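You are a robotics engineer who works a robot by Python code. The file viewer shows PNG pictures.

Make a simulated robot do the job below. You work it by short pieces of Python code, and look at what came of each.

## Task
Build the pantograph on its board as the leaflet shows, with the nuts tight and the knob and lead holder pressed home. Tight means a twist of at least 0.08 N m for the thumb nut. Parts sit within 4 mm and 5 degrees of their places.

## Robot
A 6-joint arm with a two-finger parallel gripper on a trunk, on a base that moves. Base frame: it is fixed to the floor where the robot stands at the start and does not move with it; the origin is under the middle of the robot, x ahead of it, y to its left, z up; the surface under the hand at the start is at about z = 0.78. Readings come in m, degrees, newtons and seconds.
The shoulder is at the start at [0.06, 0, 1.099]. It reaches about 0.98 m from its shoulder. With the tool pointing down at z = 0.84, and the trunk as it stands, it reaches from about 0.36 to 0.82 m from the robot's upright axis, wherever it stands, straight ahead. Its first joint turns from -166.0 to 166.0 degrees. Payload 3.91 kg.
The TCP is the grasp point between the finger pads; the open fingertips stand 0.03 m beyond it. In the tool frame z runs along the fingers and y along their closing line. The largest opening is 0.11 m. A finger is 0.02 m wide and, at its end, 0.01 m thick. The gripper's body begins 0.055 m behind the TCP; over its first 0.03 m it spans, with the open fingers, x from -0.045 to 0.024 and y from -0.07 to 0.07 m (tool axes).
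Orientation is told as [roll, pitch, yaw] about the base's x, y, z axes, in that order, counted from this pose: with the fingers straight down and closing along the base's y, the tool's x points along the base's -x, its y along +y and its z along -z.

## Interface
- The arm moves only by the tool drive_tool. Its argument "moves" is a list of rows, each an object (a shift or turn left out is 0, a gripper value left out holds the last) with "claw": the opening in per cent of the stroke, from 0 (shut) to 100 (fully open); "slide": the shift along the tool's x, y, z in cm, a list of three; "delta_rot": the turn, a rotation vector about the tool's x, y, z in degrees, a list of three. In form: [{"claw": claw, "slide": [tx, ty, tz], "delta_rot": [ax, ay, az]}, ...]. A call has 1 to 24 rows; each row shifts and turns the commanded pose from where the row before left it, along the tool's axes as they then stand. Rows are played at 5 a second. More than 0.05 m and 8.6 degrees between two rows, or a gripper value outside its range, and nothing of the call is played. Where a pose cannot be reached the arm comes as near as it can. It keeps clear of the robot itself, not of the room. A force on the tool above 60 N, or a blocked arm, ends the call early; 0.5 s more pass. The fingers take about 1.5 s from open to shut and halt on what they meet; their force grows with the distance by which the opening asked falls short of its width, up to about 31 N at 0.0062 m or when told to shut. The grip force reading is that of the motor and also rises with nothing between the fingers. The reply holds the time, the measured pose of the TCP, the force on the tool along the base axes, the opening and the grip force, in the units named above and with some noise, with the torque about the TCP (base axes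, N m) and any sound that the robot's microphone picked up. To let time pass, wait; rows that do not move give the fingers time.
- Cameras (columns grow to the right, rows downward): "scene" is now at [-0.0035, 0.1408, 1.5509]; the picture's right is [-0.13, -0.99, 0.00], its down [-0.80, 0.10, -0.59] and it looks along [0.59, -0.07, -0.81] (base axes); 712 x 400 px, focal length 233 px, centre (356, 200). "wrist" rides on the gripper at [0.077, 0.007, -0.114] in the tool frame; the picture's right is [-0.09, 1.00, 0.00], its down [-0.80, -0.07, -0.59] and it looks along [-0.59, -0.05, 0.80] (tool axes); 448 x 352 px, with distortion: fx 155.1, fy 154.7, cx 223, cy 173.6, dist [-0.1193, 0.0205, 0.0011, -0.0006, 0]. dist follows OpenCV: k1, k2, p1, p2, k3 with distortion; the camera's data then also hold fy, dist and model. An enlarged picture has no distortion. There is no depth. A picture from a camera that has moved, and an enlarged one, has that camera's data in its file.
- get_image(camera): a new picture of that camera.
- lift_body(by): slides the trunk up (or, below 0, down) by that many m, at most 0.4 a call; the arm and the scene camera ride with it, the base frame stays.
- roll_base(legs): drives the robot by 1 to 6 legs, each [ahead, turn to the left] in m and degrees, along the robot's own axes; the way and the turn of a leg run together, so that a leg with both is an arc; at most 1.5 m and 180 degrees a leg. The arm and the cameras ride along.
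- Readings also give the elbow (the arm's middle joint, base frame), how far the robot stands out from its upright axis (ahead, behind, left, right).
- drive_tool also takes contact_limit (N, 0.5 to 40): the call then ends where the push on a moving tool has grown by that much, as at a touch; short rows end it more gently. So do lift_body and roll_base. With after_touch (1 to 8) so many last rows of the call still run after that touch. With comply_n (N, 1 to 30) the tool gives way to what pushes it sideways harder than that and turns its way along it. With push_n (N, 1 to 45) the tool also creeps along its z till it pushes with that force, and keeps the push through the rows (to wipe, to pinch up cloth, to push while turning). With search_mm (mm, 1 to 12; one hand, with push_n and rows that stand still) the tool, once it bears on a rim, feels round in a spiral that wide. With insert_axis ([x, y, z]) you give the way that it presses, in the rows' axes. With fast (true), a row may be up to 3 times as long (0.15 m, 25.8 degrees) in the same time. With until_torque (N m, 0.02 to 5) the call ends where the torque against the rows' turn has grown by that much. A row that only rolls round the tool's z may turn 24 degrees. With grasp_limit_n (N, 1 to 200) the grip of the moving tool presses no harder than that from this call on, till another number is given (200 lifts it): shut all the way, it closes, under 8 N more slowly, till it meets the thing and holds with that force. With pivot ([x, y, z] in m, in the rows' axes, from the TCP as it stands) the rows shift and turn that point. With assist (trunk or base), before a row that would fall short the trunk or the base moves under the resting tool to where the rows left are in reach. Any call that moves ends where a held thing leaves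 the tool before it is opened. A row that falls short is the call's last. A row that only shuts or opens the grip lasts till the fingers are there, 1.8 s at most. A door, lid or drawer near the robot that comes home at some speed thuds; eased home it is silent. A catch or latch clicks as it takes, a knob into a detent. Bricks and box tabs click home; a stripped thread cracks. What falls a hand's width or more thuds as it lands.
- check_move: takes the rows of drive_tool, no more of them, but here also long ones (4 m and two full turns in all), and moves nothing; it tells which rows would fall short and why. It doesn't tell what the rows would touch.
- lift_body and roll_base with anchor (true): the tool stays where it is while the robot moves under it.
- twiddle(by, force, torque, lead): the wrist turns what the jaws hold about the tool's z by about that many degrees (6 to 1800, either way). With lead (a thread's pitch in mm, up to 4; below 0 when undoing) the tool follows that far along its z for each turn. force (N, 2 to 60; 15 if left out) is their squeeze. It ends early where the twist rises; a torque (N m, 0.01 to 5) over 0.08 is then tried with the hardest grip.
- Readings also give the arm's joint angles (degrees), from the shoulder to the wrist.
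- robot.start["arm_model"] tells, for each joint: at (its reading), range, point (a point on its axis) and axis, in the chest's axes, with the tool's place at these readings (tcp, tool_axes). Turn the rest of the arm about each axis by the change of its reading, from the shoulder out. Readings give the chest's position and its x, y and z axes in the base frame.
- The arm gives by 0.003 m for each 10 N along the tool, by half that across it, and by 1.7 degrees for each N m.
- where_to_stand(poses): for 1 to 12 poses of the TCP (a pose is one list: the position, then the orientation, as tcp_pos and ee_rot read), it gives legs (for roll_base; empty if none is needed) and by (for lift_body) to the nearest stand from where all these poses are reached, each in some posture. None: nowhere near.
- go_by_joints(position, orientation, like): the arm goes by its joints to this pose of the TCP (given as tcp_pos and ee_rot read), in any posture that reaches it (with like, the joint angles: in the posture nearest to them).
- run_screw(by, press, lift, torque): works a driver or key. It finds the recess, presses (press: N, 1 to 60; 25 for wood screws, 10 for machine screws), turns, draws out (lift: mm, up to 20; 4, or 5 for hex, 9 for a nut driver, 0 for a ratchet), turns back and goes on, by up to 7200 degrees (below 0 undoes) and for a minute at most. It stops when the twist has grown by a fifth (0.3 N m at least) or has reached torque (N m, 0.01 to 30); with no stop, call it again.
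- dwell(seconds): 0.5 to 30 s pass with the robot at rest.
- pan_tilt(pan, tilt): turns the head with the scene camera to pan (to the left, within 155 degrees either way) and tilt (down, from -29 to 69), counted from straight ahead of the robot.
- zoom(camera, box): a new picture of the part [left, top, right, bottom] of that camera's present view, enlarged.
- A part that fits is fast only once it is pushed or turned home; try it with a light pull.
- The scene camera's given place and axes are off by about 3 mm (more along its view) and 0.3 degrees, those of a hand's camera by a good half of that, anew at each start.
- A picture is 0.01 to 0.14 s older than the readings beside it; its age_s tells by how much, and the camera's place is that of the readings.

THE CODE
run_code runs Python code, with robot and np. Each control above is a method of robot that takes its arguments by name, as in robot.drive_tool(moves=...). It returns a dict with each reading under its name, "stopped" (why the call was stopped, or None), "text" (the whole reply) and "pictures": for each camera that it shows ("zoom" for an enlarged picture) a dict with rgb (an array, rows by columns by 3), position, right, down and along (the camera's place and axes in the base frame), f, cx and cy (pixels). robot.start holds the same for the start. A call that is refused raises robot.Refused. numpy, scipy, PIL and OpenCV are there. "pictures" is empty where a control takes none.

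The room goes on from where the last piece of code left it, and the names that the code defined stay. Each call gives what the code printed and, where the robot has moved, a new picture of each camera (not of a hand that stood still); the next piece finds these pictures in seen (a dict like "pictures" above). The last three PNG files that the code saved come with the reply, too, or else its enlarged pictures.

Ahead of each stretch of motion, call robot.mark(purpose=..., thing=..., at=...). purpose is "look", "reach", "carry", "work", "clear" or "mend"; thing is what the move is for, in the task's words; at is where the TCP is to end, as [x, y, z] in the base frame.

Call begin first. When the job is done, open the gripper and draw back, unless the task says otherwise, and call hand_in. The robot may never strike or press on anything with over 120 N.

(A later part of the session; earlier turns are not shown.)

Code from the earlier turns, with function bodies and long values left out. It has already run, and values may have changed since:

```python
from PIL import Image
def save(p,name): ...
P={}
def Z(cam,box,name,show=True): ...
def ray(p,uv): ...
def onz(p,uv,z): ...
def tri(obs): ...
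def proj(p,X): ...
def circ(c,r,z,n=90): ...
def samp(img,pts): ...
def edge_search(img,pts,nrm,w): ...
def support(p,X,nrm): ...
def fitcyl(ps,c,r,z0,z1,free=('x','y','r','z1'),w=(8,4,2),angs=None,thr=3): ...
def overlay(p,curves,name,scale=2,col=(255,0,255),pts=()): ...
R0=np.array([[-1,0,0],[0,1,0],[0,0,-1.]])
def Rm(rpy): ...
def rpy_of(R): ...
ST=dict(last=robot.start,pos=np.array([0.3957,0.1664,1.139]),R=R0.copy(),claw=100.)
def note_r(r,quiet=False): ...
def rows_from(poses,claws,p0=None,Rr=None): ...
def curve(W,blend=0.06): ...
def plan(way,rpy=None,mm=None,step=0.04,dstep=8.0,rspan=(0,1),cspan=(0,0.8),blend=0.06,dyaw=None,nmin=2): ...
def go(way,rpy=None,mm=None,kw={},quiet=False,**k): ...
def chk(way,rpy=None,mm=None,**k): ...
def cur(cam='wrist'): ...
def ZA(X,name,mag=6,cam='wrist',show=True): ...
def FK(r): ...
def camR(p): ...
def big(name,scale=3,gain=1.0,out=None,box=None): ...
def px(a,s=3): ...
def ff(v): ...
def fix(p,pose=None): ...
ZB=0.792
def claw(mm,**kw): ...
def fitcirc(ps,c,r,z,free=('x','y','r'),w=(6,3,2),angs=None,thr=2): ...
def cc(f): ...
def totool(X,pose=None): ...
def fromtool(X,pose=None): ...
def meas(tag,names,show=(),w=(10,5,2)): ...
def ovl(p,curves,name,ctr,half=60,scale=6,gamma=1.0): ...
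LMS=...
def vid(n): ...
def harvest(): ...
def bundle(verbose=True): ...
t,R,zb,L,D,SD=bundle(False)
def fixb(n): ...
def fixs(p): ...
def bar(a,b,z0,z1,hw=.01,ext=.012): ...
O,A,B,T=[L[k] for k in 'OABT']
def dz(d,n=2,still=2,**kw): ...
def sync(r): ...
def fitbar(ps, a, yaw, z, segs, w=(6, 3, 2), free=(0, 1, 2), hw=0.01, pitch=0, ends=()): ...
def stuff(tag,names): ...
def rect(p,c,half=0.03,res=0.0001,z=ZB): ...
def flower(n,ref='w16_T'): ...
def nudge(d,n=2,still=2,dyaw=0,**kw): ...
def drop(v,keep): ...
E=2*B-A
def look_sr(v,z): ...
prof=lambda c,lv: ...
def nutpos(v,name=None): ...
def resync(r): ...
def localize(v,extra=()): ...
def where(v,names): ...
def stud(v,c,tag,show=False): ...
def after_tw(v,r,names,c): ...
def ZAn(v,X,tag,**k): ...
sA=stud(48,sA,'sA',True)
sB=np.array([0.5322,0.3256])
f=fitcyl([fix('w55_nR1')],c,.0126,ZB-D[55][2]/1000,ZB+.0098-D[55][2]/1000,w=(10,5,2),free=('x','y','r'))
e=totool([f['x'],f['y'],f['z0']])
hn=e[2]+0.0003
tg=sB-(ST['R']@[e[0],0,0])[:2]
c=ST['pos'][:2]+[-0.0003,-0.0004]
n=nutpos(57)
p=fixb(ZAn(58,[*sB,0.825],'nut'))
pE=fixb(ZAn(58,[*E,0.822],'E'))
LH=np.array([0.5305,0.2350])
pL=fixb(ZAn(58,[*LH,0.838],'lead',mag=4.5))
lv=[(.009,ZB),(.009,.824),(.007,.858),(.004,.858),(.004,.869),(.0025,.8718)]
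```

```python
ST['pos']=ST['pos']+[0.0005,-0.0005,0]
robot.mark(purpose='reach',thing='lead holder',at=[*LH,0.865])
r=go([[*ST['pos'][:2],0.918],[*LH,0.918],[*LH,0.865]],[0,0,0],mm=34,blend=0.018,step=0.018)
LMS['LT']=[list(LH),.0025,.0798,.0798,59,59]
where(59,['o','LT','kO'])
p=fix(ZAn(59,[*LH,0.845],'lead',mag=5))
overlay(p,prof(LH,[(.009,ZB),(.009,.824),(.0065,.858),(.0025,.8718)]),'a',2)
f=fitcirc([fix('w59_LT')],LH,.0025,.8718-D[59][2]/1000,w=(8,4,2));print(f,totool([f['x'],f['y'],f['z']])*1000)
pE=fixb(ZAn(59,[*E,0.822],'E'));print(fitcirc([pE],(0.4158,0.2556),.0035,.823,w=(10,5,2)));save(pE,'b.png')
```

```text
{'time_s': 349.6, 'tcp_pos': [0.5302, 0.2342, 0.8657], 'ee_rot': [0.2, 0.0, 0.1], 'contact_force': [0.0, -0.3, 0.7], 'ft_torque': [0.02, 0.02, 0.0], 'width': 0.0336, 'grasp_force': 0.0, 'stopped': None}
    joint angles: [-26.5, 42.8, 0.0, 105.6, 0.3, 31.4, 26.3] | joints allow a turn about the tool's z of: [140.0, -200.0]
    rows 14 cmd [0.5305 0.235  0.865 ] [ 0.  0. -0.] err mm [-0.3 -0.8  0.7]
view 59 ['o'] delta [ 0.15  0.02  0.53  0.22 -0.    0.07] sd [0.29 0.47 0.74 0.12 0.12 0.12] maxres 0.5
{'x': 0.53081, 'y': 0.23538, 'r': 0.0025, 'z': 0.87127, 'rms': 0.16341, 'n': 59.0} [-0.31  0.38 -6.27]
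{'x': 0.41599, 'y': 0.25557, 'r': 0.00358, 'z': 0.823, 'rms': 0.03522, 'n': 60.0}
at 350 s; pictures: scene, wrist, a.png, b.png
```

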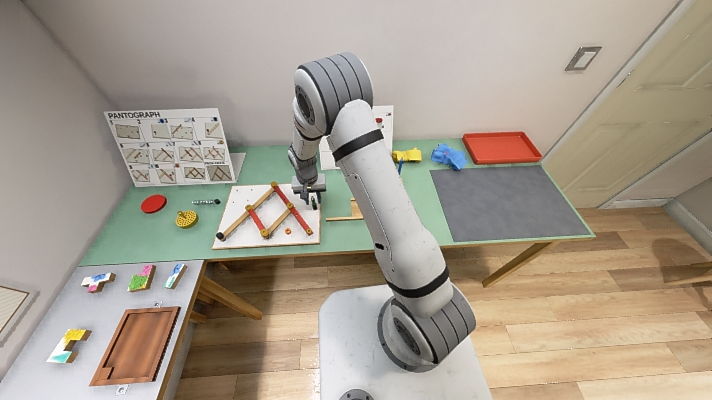

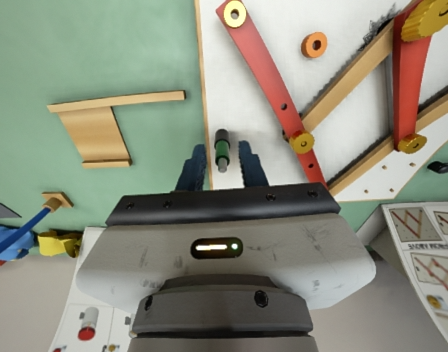

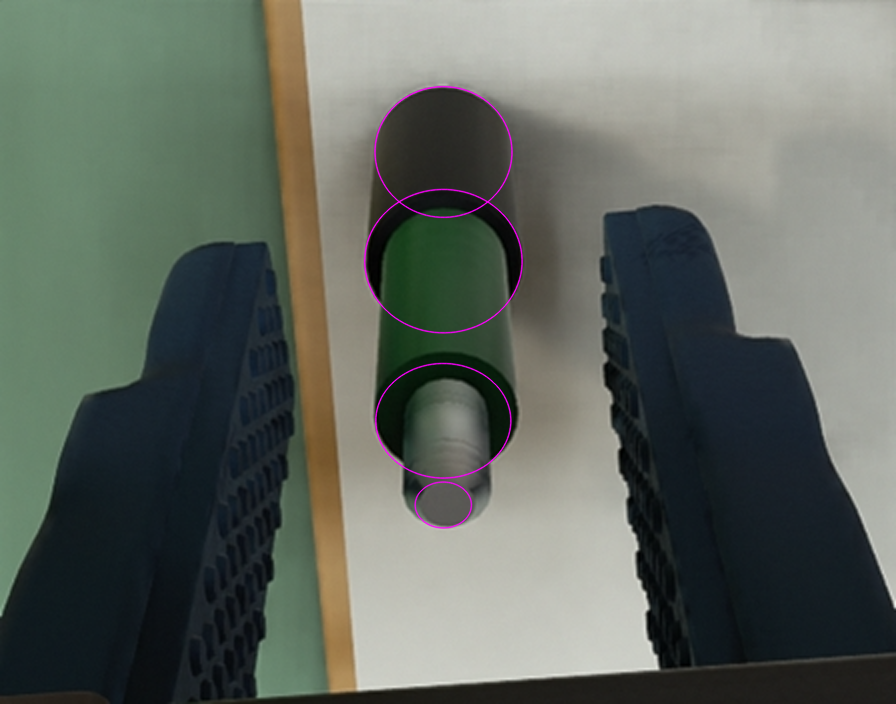

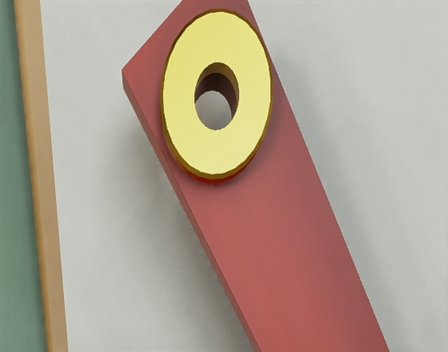

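```python
claw(0)
sE=np.array([0.4159,0.2555])
robot.mark(purpose='carry',thing='lead holder',at=[*sE,0.865])
r=go([[*LH,0.918],[sE[0]-0.0003,sE[1],0.918],[sE[0]-0.0003,sE[1],0.908]],blend=0.014,step=0.014)
where(60,['o','kO'])
p=fixb(ZAn(60,[*sE,0.86],'lead',mag=5));overlay(p,[],'a',3)
ZA([*sE,0.85],'s60_E',cam='scene',mag=12)
```

```text
{'time_s': 350.6, 'tcp_pos': [0.5302, 0.2341, 0.8656], 'ee_rot': [0.2, 0.0, 0.1], 'contact_force': [-0.3, -0.3, 0.6], 'ft_torque': [-0.01, 0.04, 0.03], 'width': 0.0126, 'grasp_force': 31.3, 'stopped': None}
    mean force: [-0.06, 0.16, 0.07] | joint angles: [-26.5, 42.8, 0.0, 105.6, 0.3, 31.4, 26.3] | joints allow a turn about the tool's z of: [140.0, -200.0]
{'time_s': 354.1, 'tcp_pos': [0.4146, 0.2565, 0.9071], 'ee_rot': [0.2, 0.0, 0.1], 'contact_force': [0.3, -1.2, -0.7], 'ft_torque': [0.02, 0.02, -0.02], 'width': 0.0126, 'grasp_force': 31.2, 'stopped': None}
    joint angles: [-35.8, 30.4, 0.0, 122.5, 0.3, 27.0, 35.6] | joints allow a turn about the tool's z of: [130.0, -210.0]
    rows 16 cmd [0.4156 0.2555 0.908 ] [ 0.  0. -0.] err mm [-1.   1.  -0.9]
view 60 ['o'] delta [-0.6   0.69 -0.43  0.21  0.    0.1 ] sd [0.42 0.36 0.72 0.11 0.12 0.12] maxres 0.2
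at 354 s; pictures: scene, wrist, a.png, s60_E.png
```

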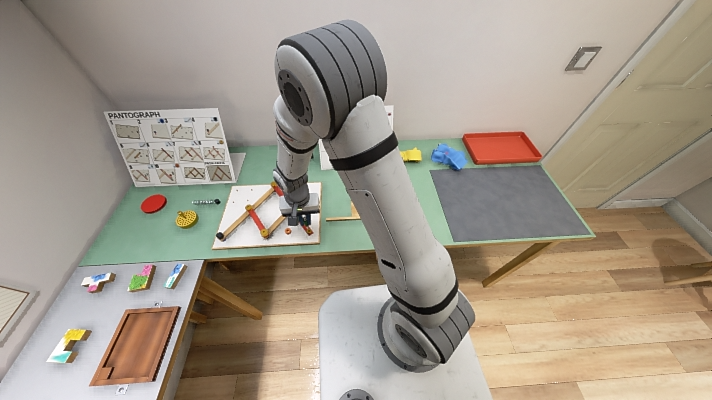

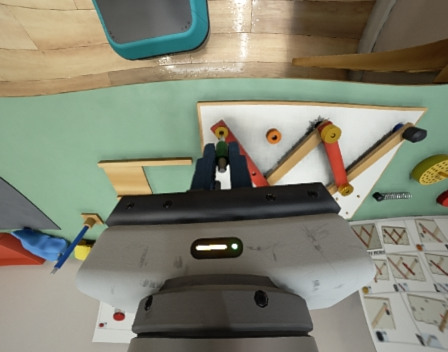

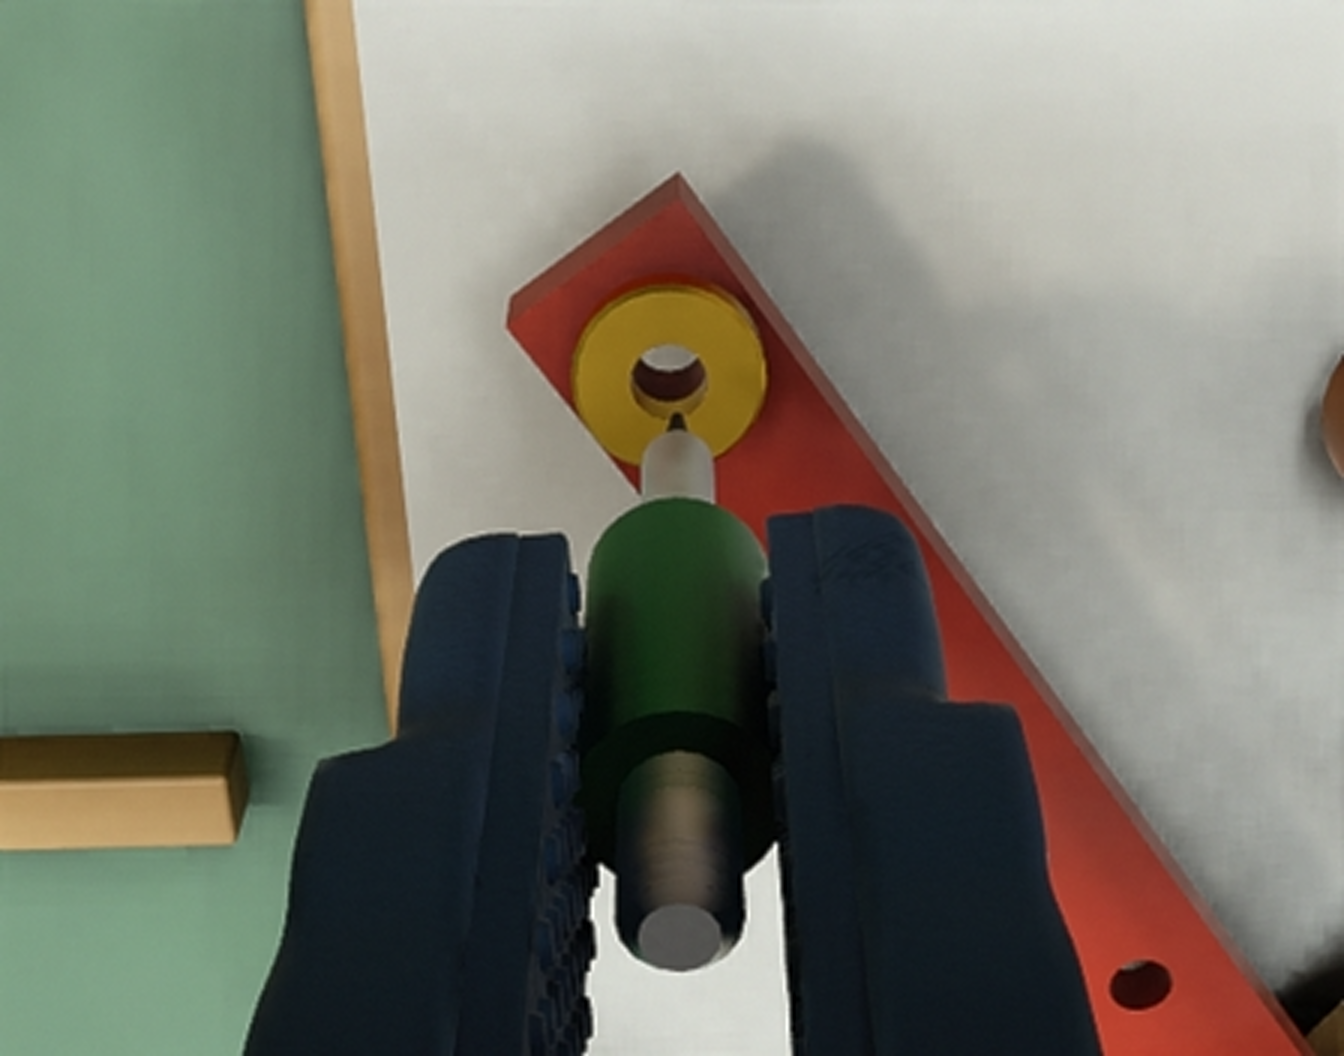

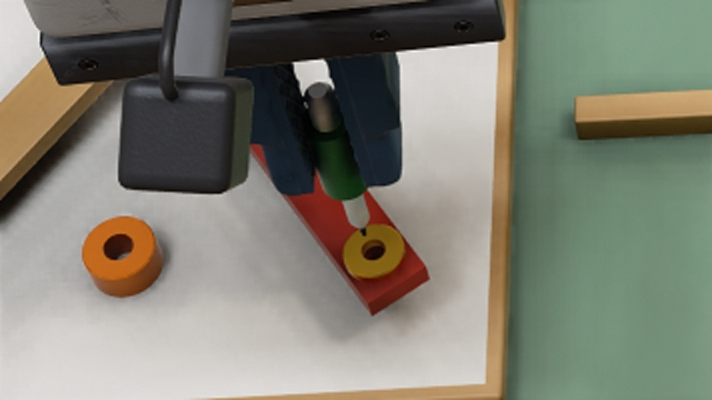

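```python
fh=fitcirc([p],sE,.0035,.823,w=(5,3,1.5));fo=fitcirc([p],sE,.009,.8227,w=(5,3,1.5),angs=[list(range(-30,50,4))+list(range(130,210,4))]);print(fh,fo)
zt=0.908+D[60][2]/1000+0.0063
ft=fitcirc([p],onz(p,px((679,937)),zt),.0025,zt,w=(2,1.5),thr=1);print('top',ft)
for z in (0.833,0.835,0.837): print(z,onz(p,px((677,416)),z))
s=fixs('s60_E');print('tip',tri([(p,px((677,416))),(s,(363.5,234.5))]),'hole',tri([(p,proj(p,[fh['x'],fh['y'],.823])),(s,(373,249.5))]),'top',tri([(p,px((679,937))),(s,(319,90))]))
c=(ft['x'],ft['y']);lv=[(.0025,zt),(.0065,zt-.0155),(.0065,zt-.0475),(.003,zt-.068),(.0005,zt-.079)]
ovl(p,prof(c,lv)+cc(fh),'a',[*c,0.855],70,7)
```

```text
{'x': 0.41559, 'y': 0.25551, 'r': 0.00295, 'z': 0.823, 'rms': 0.45245, 'n': 60.0} {'x': 0.41623, 'y': 0.25545, 'r': 0.00904, 'z': 0.8227, 'rms': 0.21089, 'n': 40.0}
top {'x': 0.41539, 'y': 0.2562, 'r': 0.00252, 'z': 0.91387, 'rms': 0.21117, 'n': 60.0}
0.833 [0.4158 0.2563 0.833 ]
0.835 [0.4149 0.2563 0.835 ]
0.837 [0.4141 0.2564 0.837 ]
tip (array([0.4159, 0.2563, 0.8325]), [0.06, 0.06]) hole (array([0.416 , 0.2553, 0.8226]), [0.28, 0.28]) top (array([0.4175, 0.2559, 0.9101]), [0.43, 0.43])
at 354 s; pictures: a.png
```

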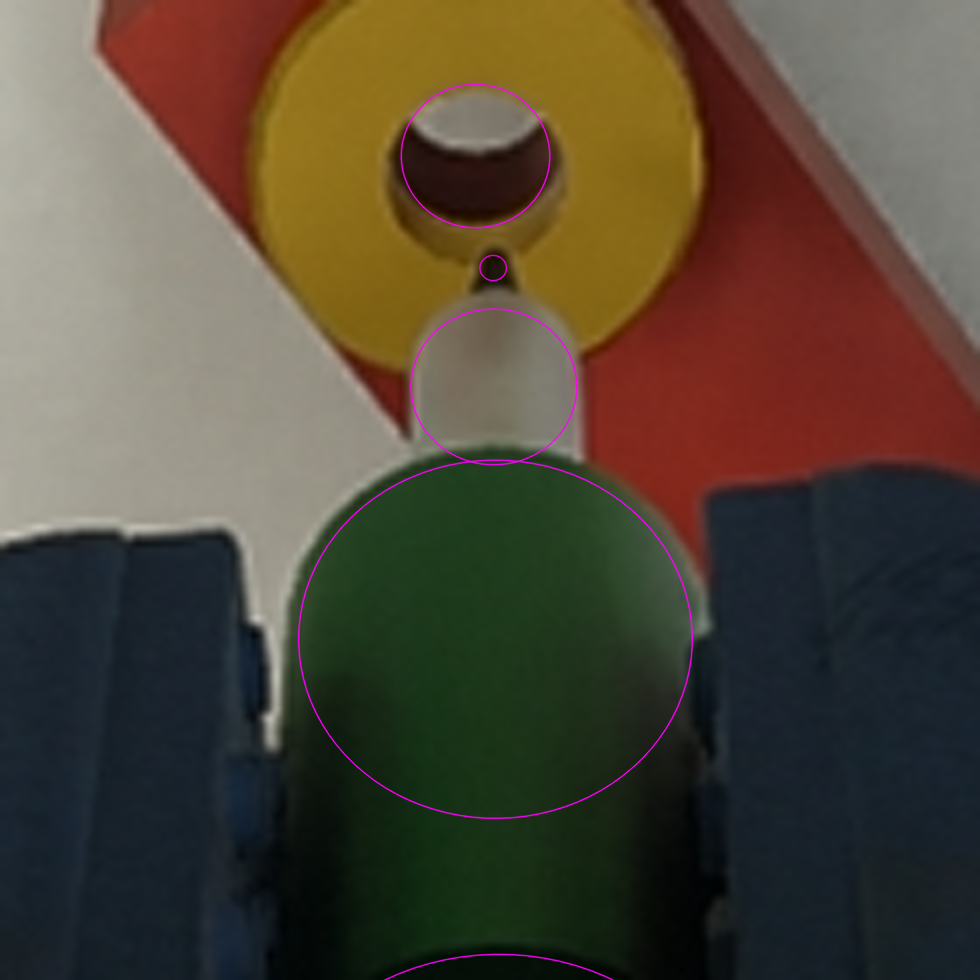

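```python
c=ST['pos'][:2]+[0.0008,-0.0006]
r=go([[*c,0.903],[*c,0.893]],blend=0.002,step=0.004)
def look_lead(v):
    where(v,['o'])
    p=fixb(ZAn(v,[*sE,0.845],'lead',mag=5))
    fo=fitcirc([p],(0.4162,0.2555),.009,.8227,w=(5,3,1.5),angs=[list(range(-40,50,4))+list(range(130,220,4))]);print('bush',fo)
    zt=ST['pos'][2]+D[v][2]/1000+0.0063
    ft=fitcirc([p],ST['pos'][:2]+D[v][:2]/1000+[.0004,0],.0025,zt,w=(3,2,1.5),thr=1);print('top',ft)
    ovl(p,cc(fo)+bar(sA,(0.4162,0.2555),.812,.820),f'w{v}_lead',[*sE,0.83],90,5)
    return np.array([fo['x']-ft['x'],fo['y']-ft['y']])
e=look_lead(61);print(e*1000)
```

```text
{'time_s': 355.4, 'tcp_pos': [0.4164, 0.2561, 0.8922], 'ee_rot': [0.2, 0.0, 0.1], 'contact_force': [-0.2, -0.3, -1.0], 'ft_torque': [0.03, 0.0, 0.01], 'width': 0.0126, 'grasp_force': 31.2, 'stopped': None}
    joint angles: [-35.6, 32.3, 0.0, 122.4, 0.3, 25.2, 35.3] | joints allow a turn about the tool's z of: [130.0, -210.0]
    rows 5 cmd [0.4164 0.2549 0.893 ] [ 0.  0. -0.] err mm [ 0.   1.2 -0.8]
view 61 ['o'] delta [ 0.47  0.52 -0.22  0.2  -0.02  0.09] sd [0.43 0.36 0.72 0.11 0.12 0.12] maxres 0.6
bush {'x': 0.41634, 'y': 0.25568, 'r': 0.00906, 'z': 0.8227, 'rms': 0.19668, 'n': 46.0}
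top {'x': 0.41727, 'y': 0.25543, 'r': 0.00252, 'z': 0.89908, 'rms': 0.05186, 'n': 60.0}
[-0.93  0.25]
at 355 s; pictures: scene, wrist, w61_lead.png
```

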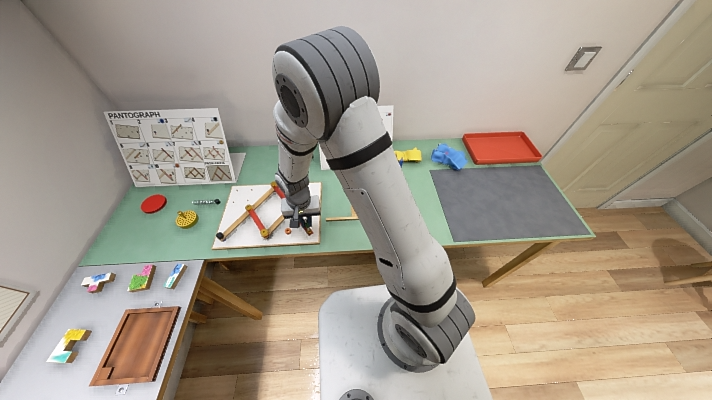

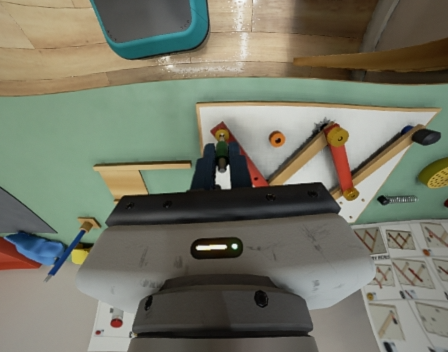

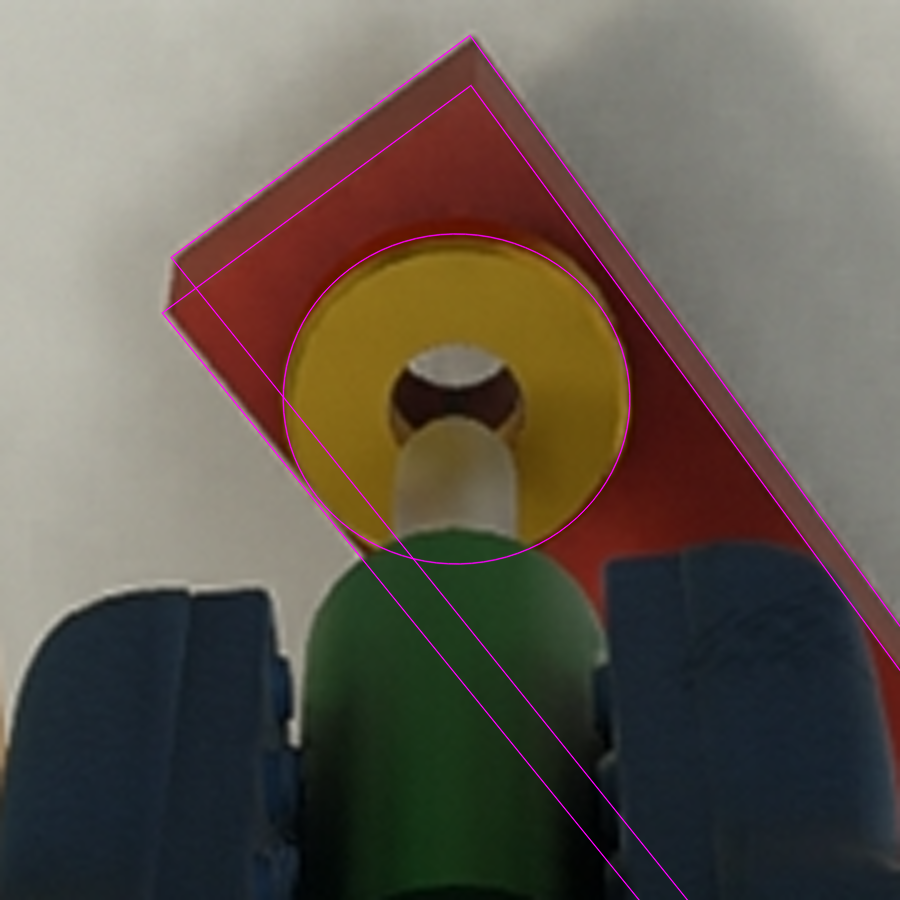

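```python
c=ST['pos'][:2]+[-0.0005,0.0001]
r=go([[*c,0.8915],[*c,0.871]],blend=0.0005,step=0.003,kw=dict(contact_limit=3))
e=look_lead(62);print(e*1000)
ZA([*sE,0.82],'s62_E',cam='scene',mag=12)
```

```text
{'time_s': 357.6, 'tcp_pos': [0.417, 0.2564, 0.8711], 'ee_rot': [0.2, 0.0, 0.1], 'contact_force': [0.5, 0.9, -1.1], 'ft_torque': [-0.02, 0.02, 0.01], 'width': 0.0126, 'grasp_force': 30.8, 'stopped': None}
    joint angles: [-35.6, 35.2, 0.0, 122.3, 0.4, 22.4, 35.3] | joints allow a turn about the tool's z of: [130.0, -210.0]
    rows 10 cmd [0.4159 0.255  0.871 ] [ 0.  0. -0.] err mm [1.1 1.4 0.1]
view 62 ['o'] delta [ 0.69  0.67  0.11  0.2  -0.    0.1 ] sd [0.42 0.35 0.69 0.12 0.12 0.12] maxres 0.2
bush {'x': 0.41617, 'y': 0.25513, 'r': 0.00854, 'z': 0.8227, 'rms': 0.49501, 'n': 45.0}
top {'x': 0.41699, 'y': 0.25568, 'r': 0.00252, 'z': 0.87741, 'rms': 0.07879, 'n': 60.0}
[-0.82 -0.55]
at 358 s; pictures: scene, wrist, w62_lead.png, s62_E.png
```

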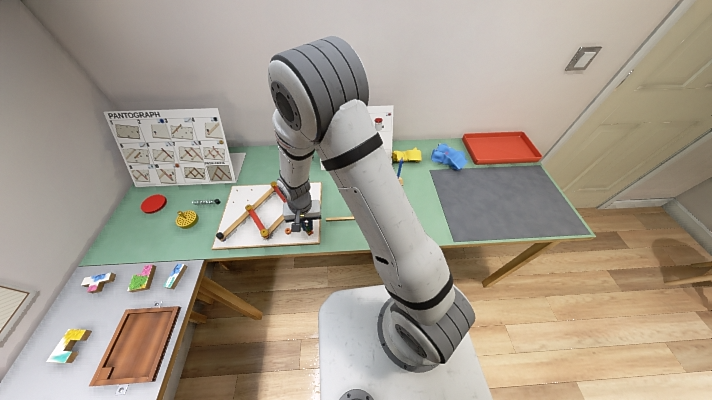

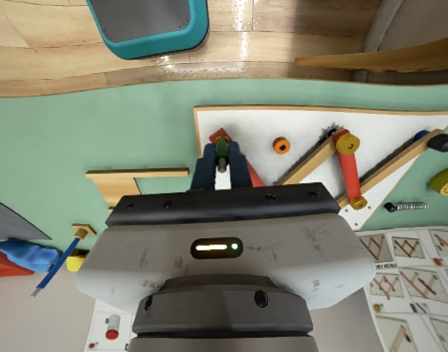

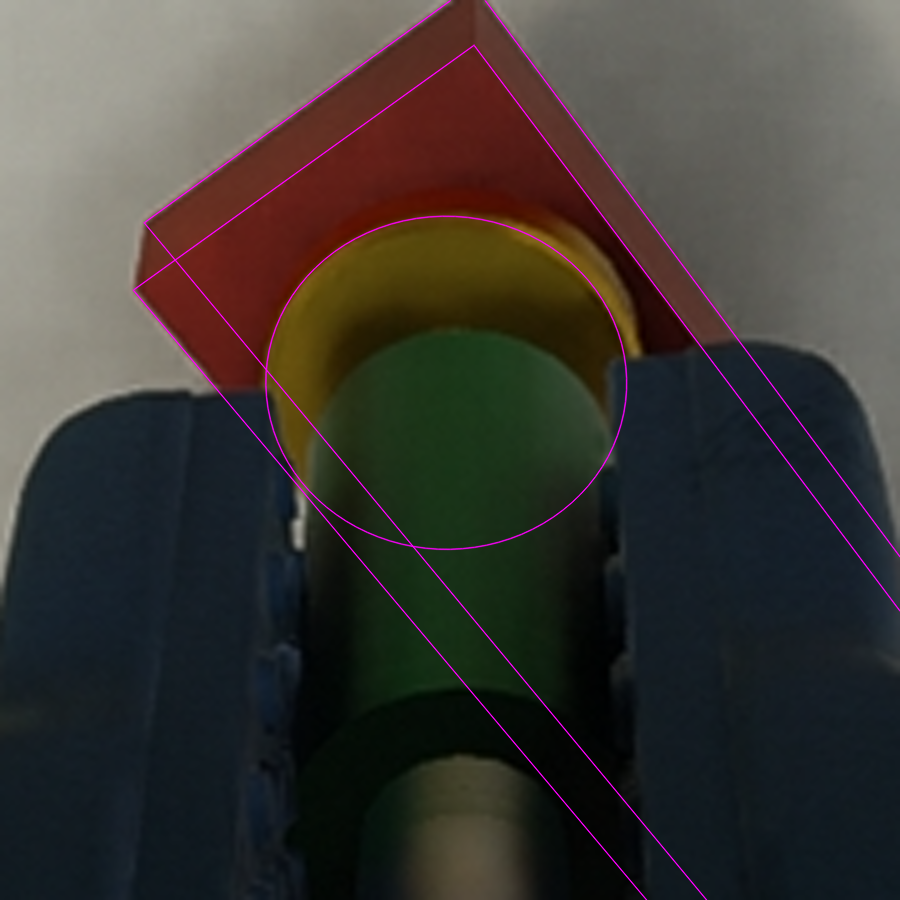

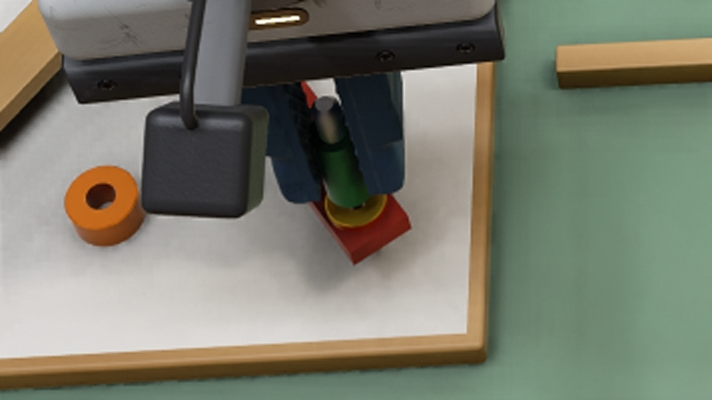

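```python
robot.mark(purpose='work',thing='lead holder',at=[*sE,0.864])
c=ST['pos'][:2]+[-0.0003,-0.0001]
r=go([[*c,0.870],[*c,0.860]],blend=0.0005,step=0.0015,kw=dict(contact_limit=10))
sv=ST['pos'].copy();ST['pos'][2]=r['tcp_pos'][2]
e=look_lead(63);ST['pos']=sv
ZA([*sE,0.82],'s63_E',cam='scene',mag=12)
```

```text
{'time_s': 360.1, 'tcp_pos': [0.4165, 0.2553, 0.8652], 'ee_rot': [0.2, 0.0, 0.0], 'contact_force': [-0.1, -0.6, 2.0], 'ft_torque': [-0.01, 0.02, -0.01], 'width': 0.0126, 'grasp_force': 30.7, 'stopped': "stopped in row 10: the force on the tool changed by as much as was asked; the commanded pose now lies on the row's line, as far along as the tool got"}
    joint angles: [-35.6, 36.1, 0.0, 122.3, 0.4, 21.4, 35.3] | joints allow a turn about the tool's z of: [130.0, -210.0] | stopped in row 10: the force on the tool changed by as much as was asked; the commanded pose now lies on the row's line, as far along as the tool got
    rows 10 cmd [0.4156 0.2549 0.8652] [ 0.  0. -0.] err mm [0.9 0.4 0. ]
view 63 ['o'] delta [ 0.01 -0.09 -0.36  0.18  0.01  0.01] sd [0.45 0.36 0.72 0.12 0.12 0.12] maxres 0.6
bush {'x': 0.41506, 'y': 0.25583, 'r': 0.00893, 'z': 0.8227, 'rms': 0.47246, 'n': 30.0}
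top {'x': 0.41602, 'y': 0.2548, 'r': 0.00252, 'z': 0.87114, 'rms': 0.02955, 'n': 60.0}
at 360 s; pictures: scene, wrist, w63_lead.png, s63_E.png
```

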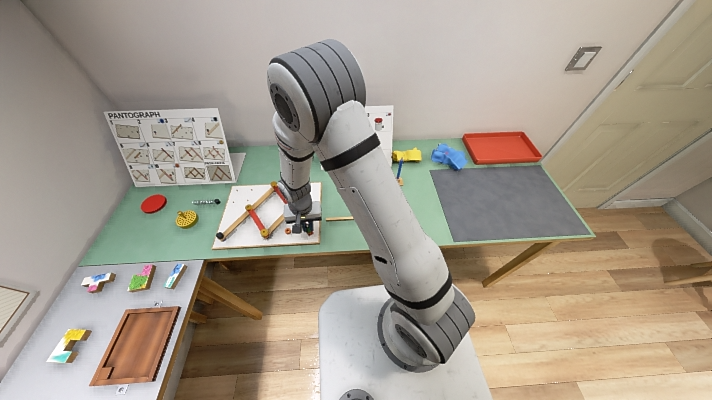

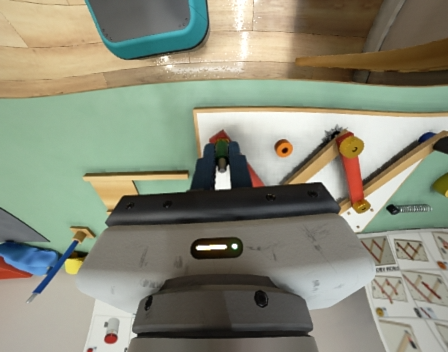

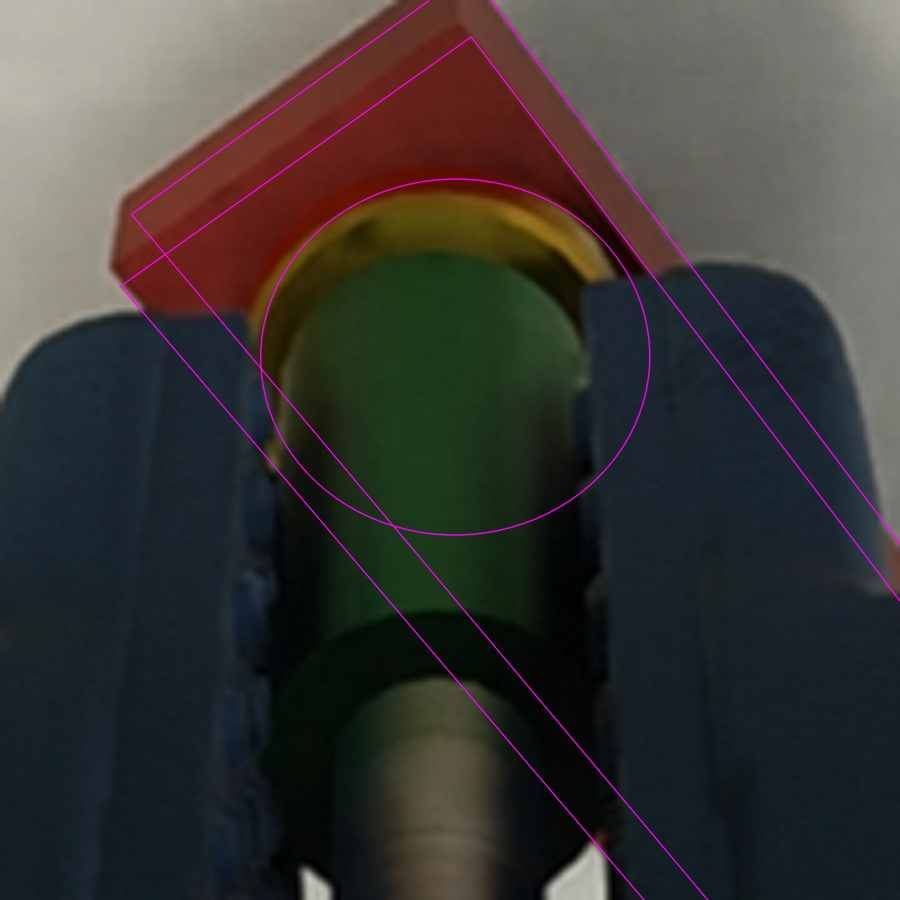

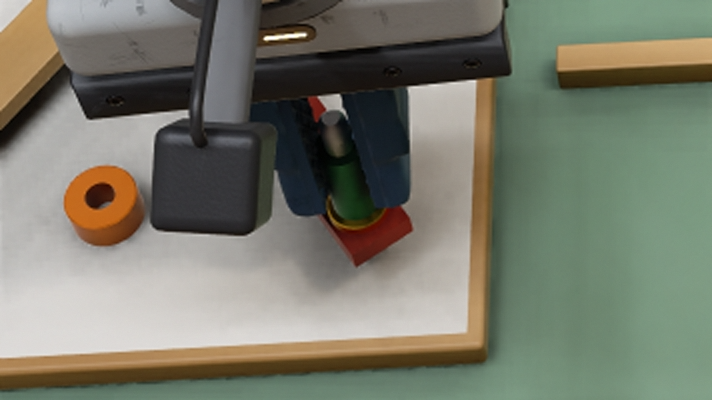

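```python
r=dz(-0.006,4,2)
sv=ST['pos'].copy();ST['pos'][2]=r['tcp_pos'][2]
e=look_lead(64);ST['pos']=sv
ZA([*sE,0.82],'s64_E',cam='scene',mag=12)
```

```text
{'time_s': 361.4, 'tcp_pos': [0.4162, 0.2554, 0.8651], 'ee_rot': [0.2, -0.1, 0.1], 'contact_force': [-1.8, -0.6, 17.1], 'ft_torque': [-0.08, 0.06, -0.02], 'width': 0.0126, 'grasp_force': 31.1, 'stopped': None}
    mean force: [-0.4, -0.82, 16.64] | joint angles: [-35.6, 36.3, 0.0, 122.2, 0.4, 21.4, 35.3] | joints allow a turn about the tool's z of: [130.0, -210.0]
view 64 ['o'] delta [-0.22 -0.03 -0.39  0.18 -0.08  0.11] sd [0.46 0.36 0.73 0.12 0.12 0.12] maxres 0.6
bush {'x': 0.41497, 'y': 0.25621, 'r': 0.00926, 'z': 0.8227, 'rms': 0.44192, 'n': 37.0}
top {'x': 0.41576, 'y': 0.25486, 'r': 0.00252, 'z': 0.87101, 'rms': 0.04789, 'n': 60.0}
at 361 s; pictures: scene, wrist, w64_lead.png, s64_E.png
```

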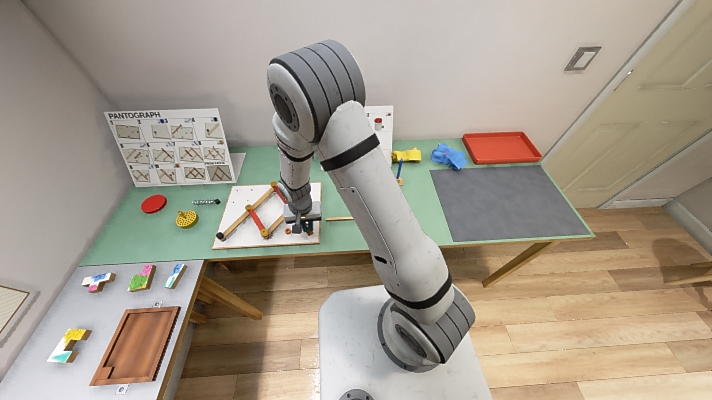

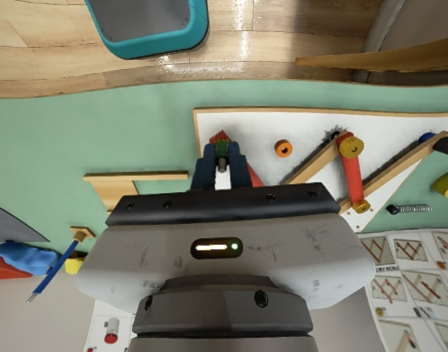

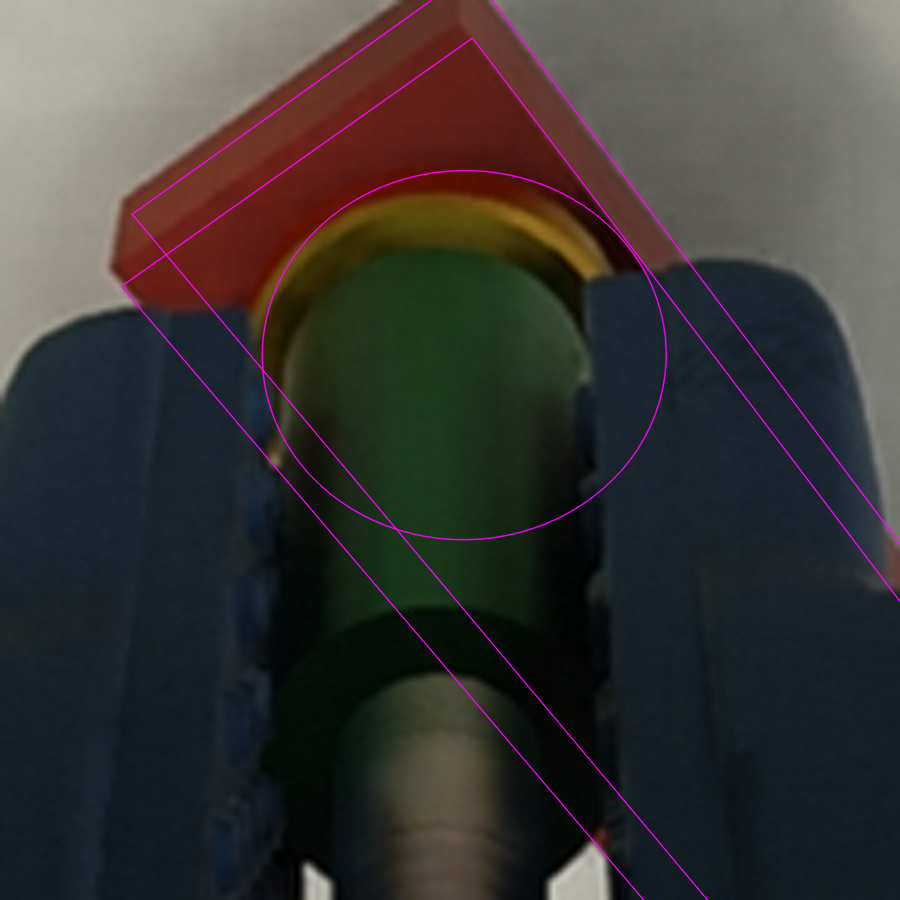

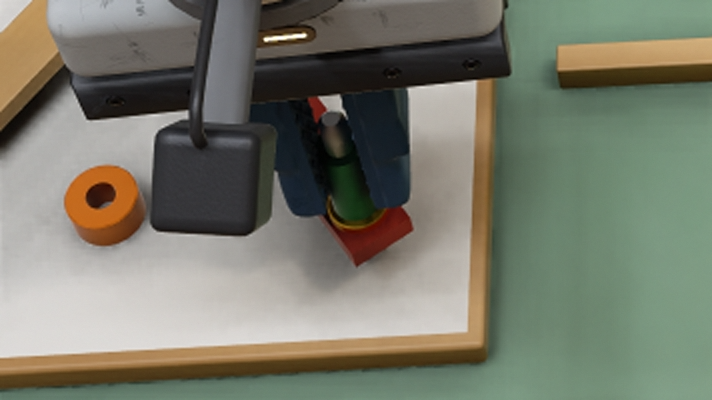

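```python
r=dz(0.0095,4,2)
sv=ST['pos'].copy();ST['pos'][2]=r['tcp_pos'][2]
e=look_lead(65);ST['pos']=sv
ZA([*sE,0.82],'s65_E',cam='scene',mag=12)
```

```text
{'time_s': 362.7, 'tcp_pos': [0.4157, 0.2559, 0.8667], 'ee_rot': [0.2, 0.0, 0.1], 'contact_force': [-0.2, 0.5, -0.4], 'ft_torque': [0.0, -0.02, 0.0], 'width': 0.0126, 'grasp_force': 30.9, 'stopped': None}
    mean force: [0.56, 0.02, -0.27] | joint angles: [-35.7, 35.6, 0.0, 122.4, 0.4, 21.8, 35.3] | joints allow a turn about the tool's z of: [130.0, -210.0]
view 65 ['o'] delta [ 0.13  0.52  0.05  0.2  -0.    0.1 ] sd [0.42 0.34 0.68 0.12 0.12 0.12] maxres 0.1
bush {'x': 0.41652, 'y': 0.25598, 'r': 0.00859, 'z': 0.8227, 'rms': 0.25748, 'n': 31.0}
top {'x': 0.41613, 'y': 0.25541, 'r': 0.00252, 'z': 0.87305, 'rms': 0.03745, 'n': 60.0}
at 363 s; pictures: scene, wrist, w65_lead.png, s65_E.png
```

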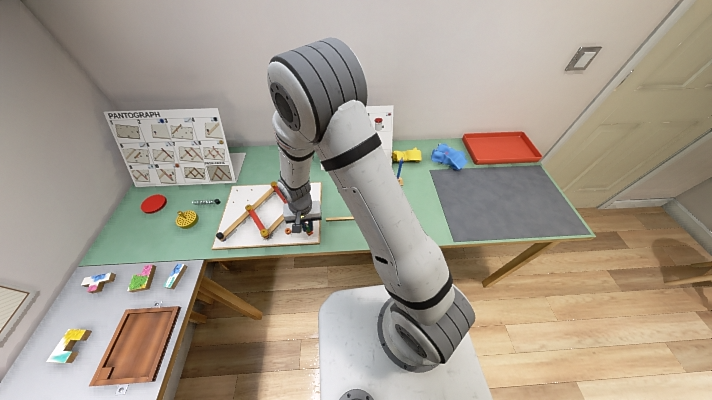

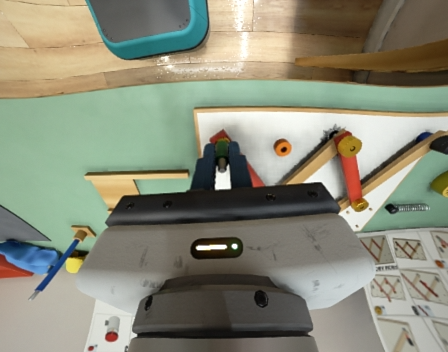

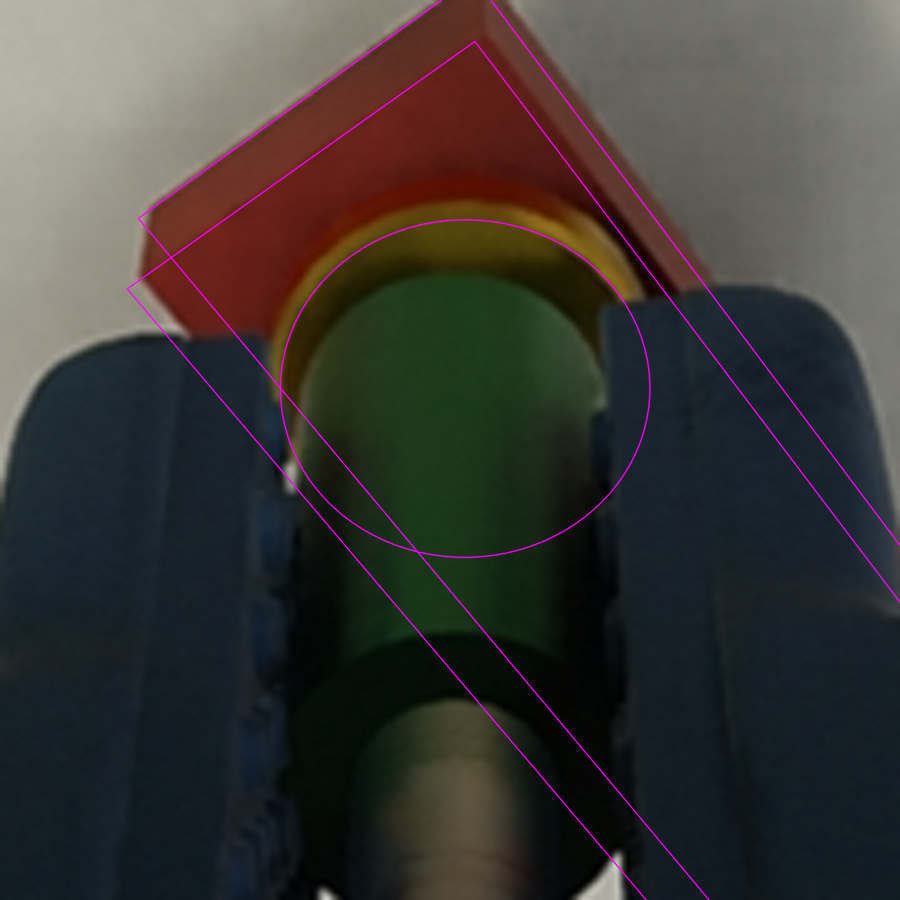

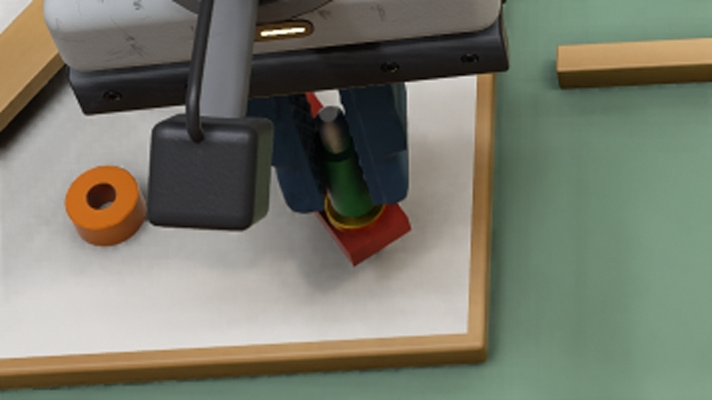

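```python
def toolcam(n): return fix(P[n],(np.zeros(3),R0))
tiles=[]
def relfit(v,zb,show=True):
    p=toolcam(f'w{v}_lead');uE=(sA-sE)/np.linalg.norm(sA-sE)
    g=fitcirc([p],(0.0003,0),.007,-0.0415,w=(3,1.5),angs=[list(range(205,336,3))],thr=1,free=('x','y','r'))
    b=fitbar([p],(0,0),31.2,zb-0.012,[(-.010,-.002)],ends=(-.012,),w=(5,3,1.5),free=(0,1))
    if show:
        ovl(p,cc(g)+[circ(b[:2]/1000,.009,zb)],'t',[0,0,zb],75,4,1.6);tiles.append(np.array(Image.open('t.png')))
    print(v,'green',g)
for v,z in ((62,0.8711),(63,0.8648),(64,0.8647),(65,0.8667)): relfit(v,0.824-max(z,0.8655))
Image.fromarray(np.vstack([np.hstack(tiles[:2]),np.hstack(tiles[2:])])).save('a.png')
ZA([*sA,0.82],'s65_A',cam='scene',mag=12)
p=fixb('w58_E');overlay(p,[circ((0.41606,0.25523),r_,z) for r_,z in((.00355,.824),(.00355,.820),(.009,.8235),(.009,.820))]+bar(sA,(0.41606,0.25523),.812,.82),'b',3)
```

```text
bar x,y,yaw,z,hw,pitch [ -0.3829  -0.36    31.2    -59.1     10.       0.    ] rms 0.00 n 13
62 green {'x': 0.00051, 'y': -4e-05, 'r': 0.00699, 'z': -0.0415, 'rms': 0.01926, 'n': 44.0}
bar x,y,yaw,z,hw,pitch [  0.1094   0.0263  31.2    -53.5     10.       0.    ] rms 0.00 n 14
63 green {'x': 0.00071, 'y': -6e-05, 'r': 0.00709, 'z': -0.0415, 'rms': 0.0283, 'n': 44.0}
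bar x,y,yaw,z,hw,pitch [  0.3313  -0.0874  31.2    -53.5     10.       0.    ] rms 0.00 n 13
64 green {'x': 0.00062, 'y': -6e-05, 'r': 0.00704, 'z': -0.0415, 'rms': 0.03719, 'n': 44.0}
bar x,y,yaw,z,hw,pitch [  0.0662   0.3764  31.2    -54.7     10.       0.    ] rms 0.02 n 14
65 green {'x': 0.0006, 'y': -0.00011, 'r': 0.00705, 'z': -0.0415, 'rms': 0.03399, 'n': 44.0}
at 363 s; pictures: a.png, s65_A.png, b.png
```

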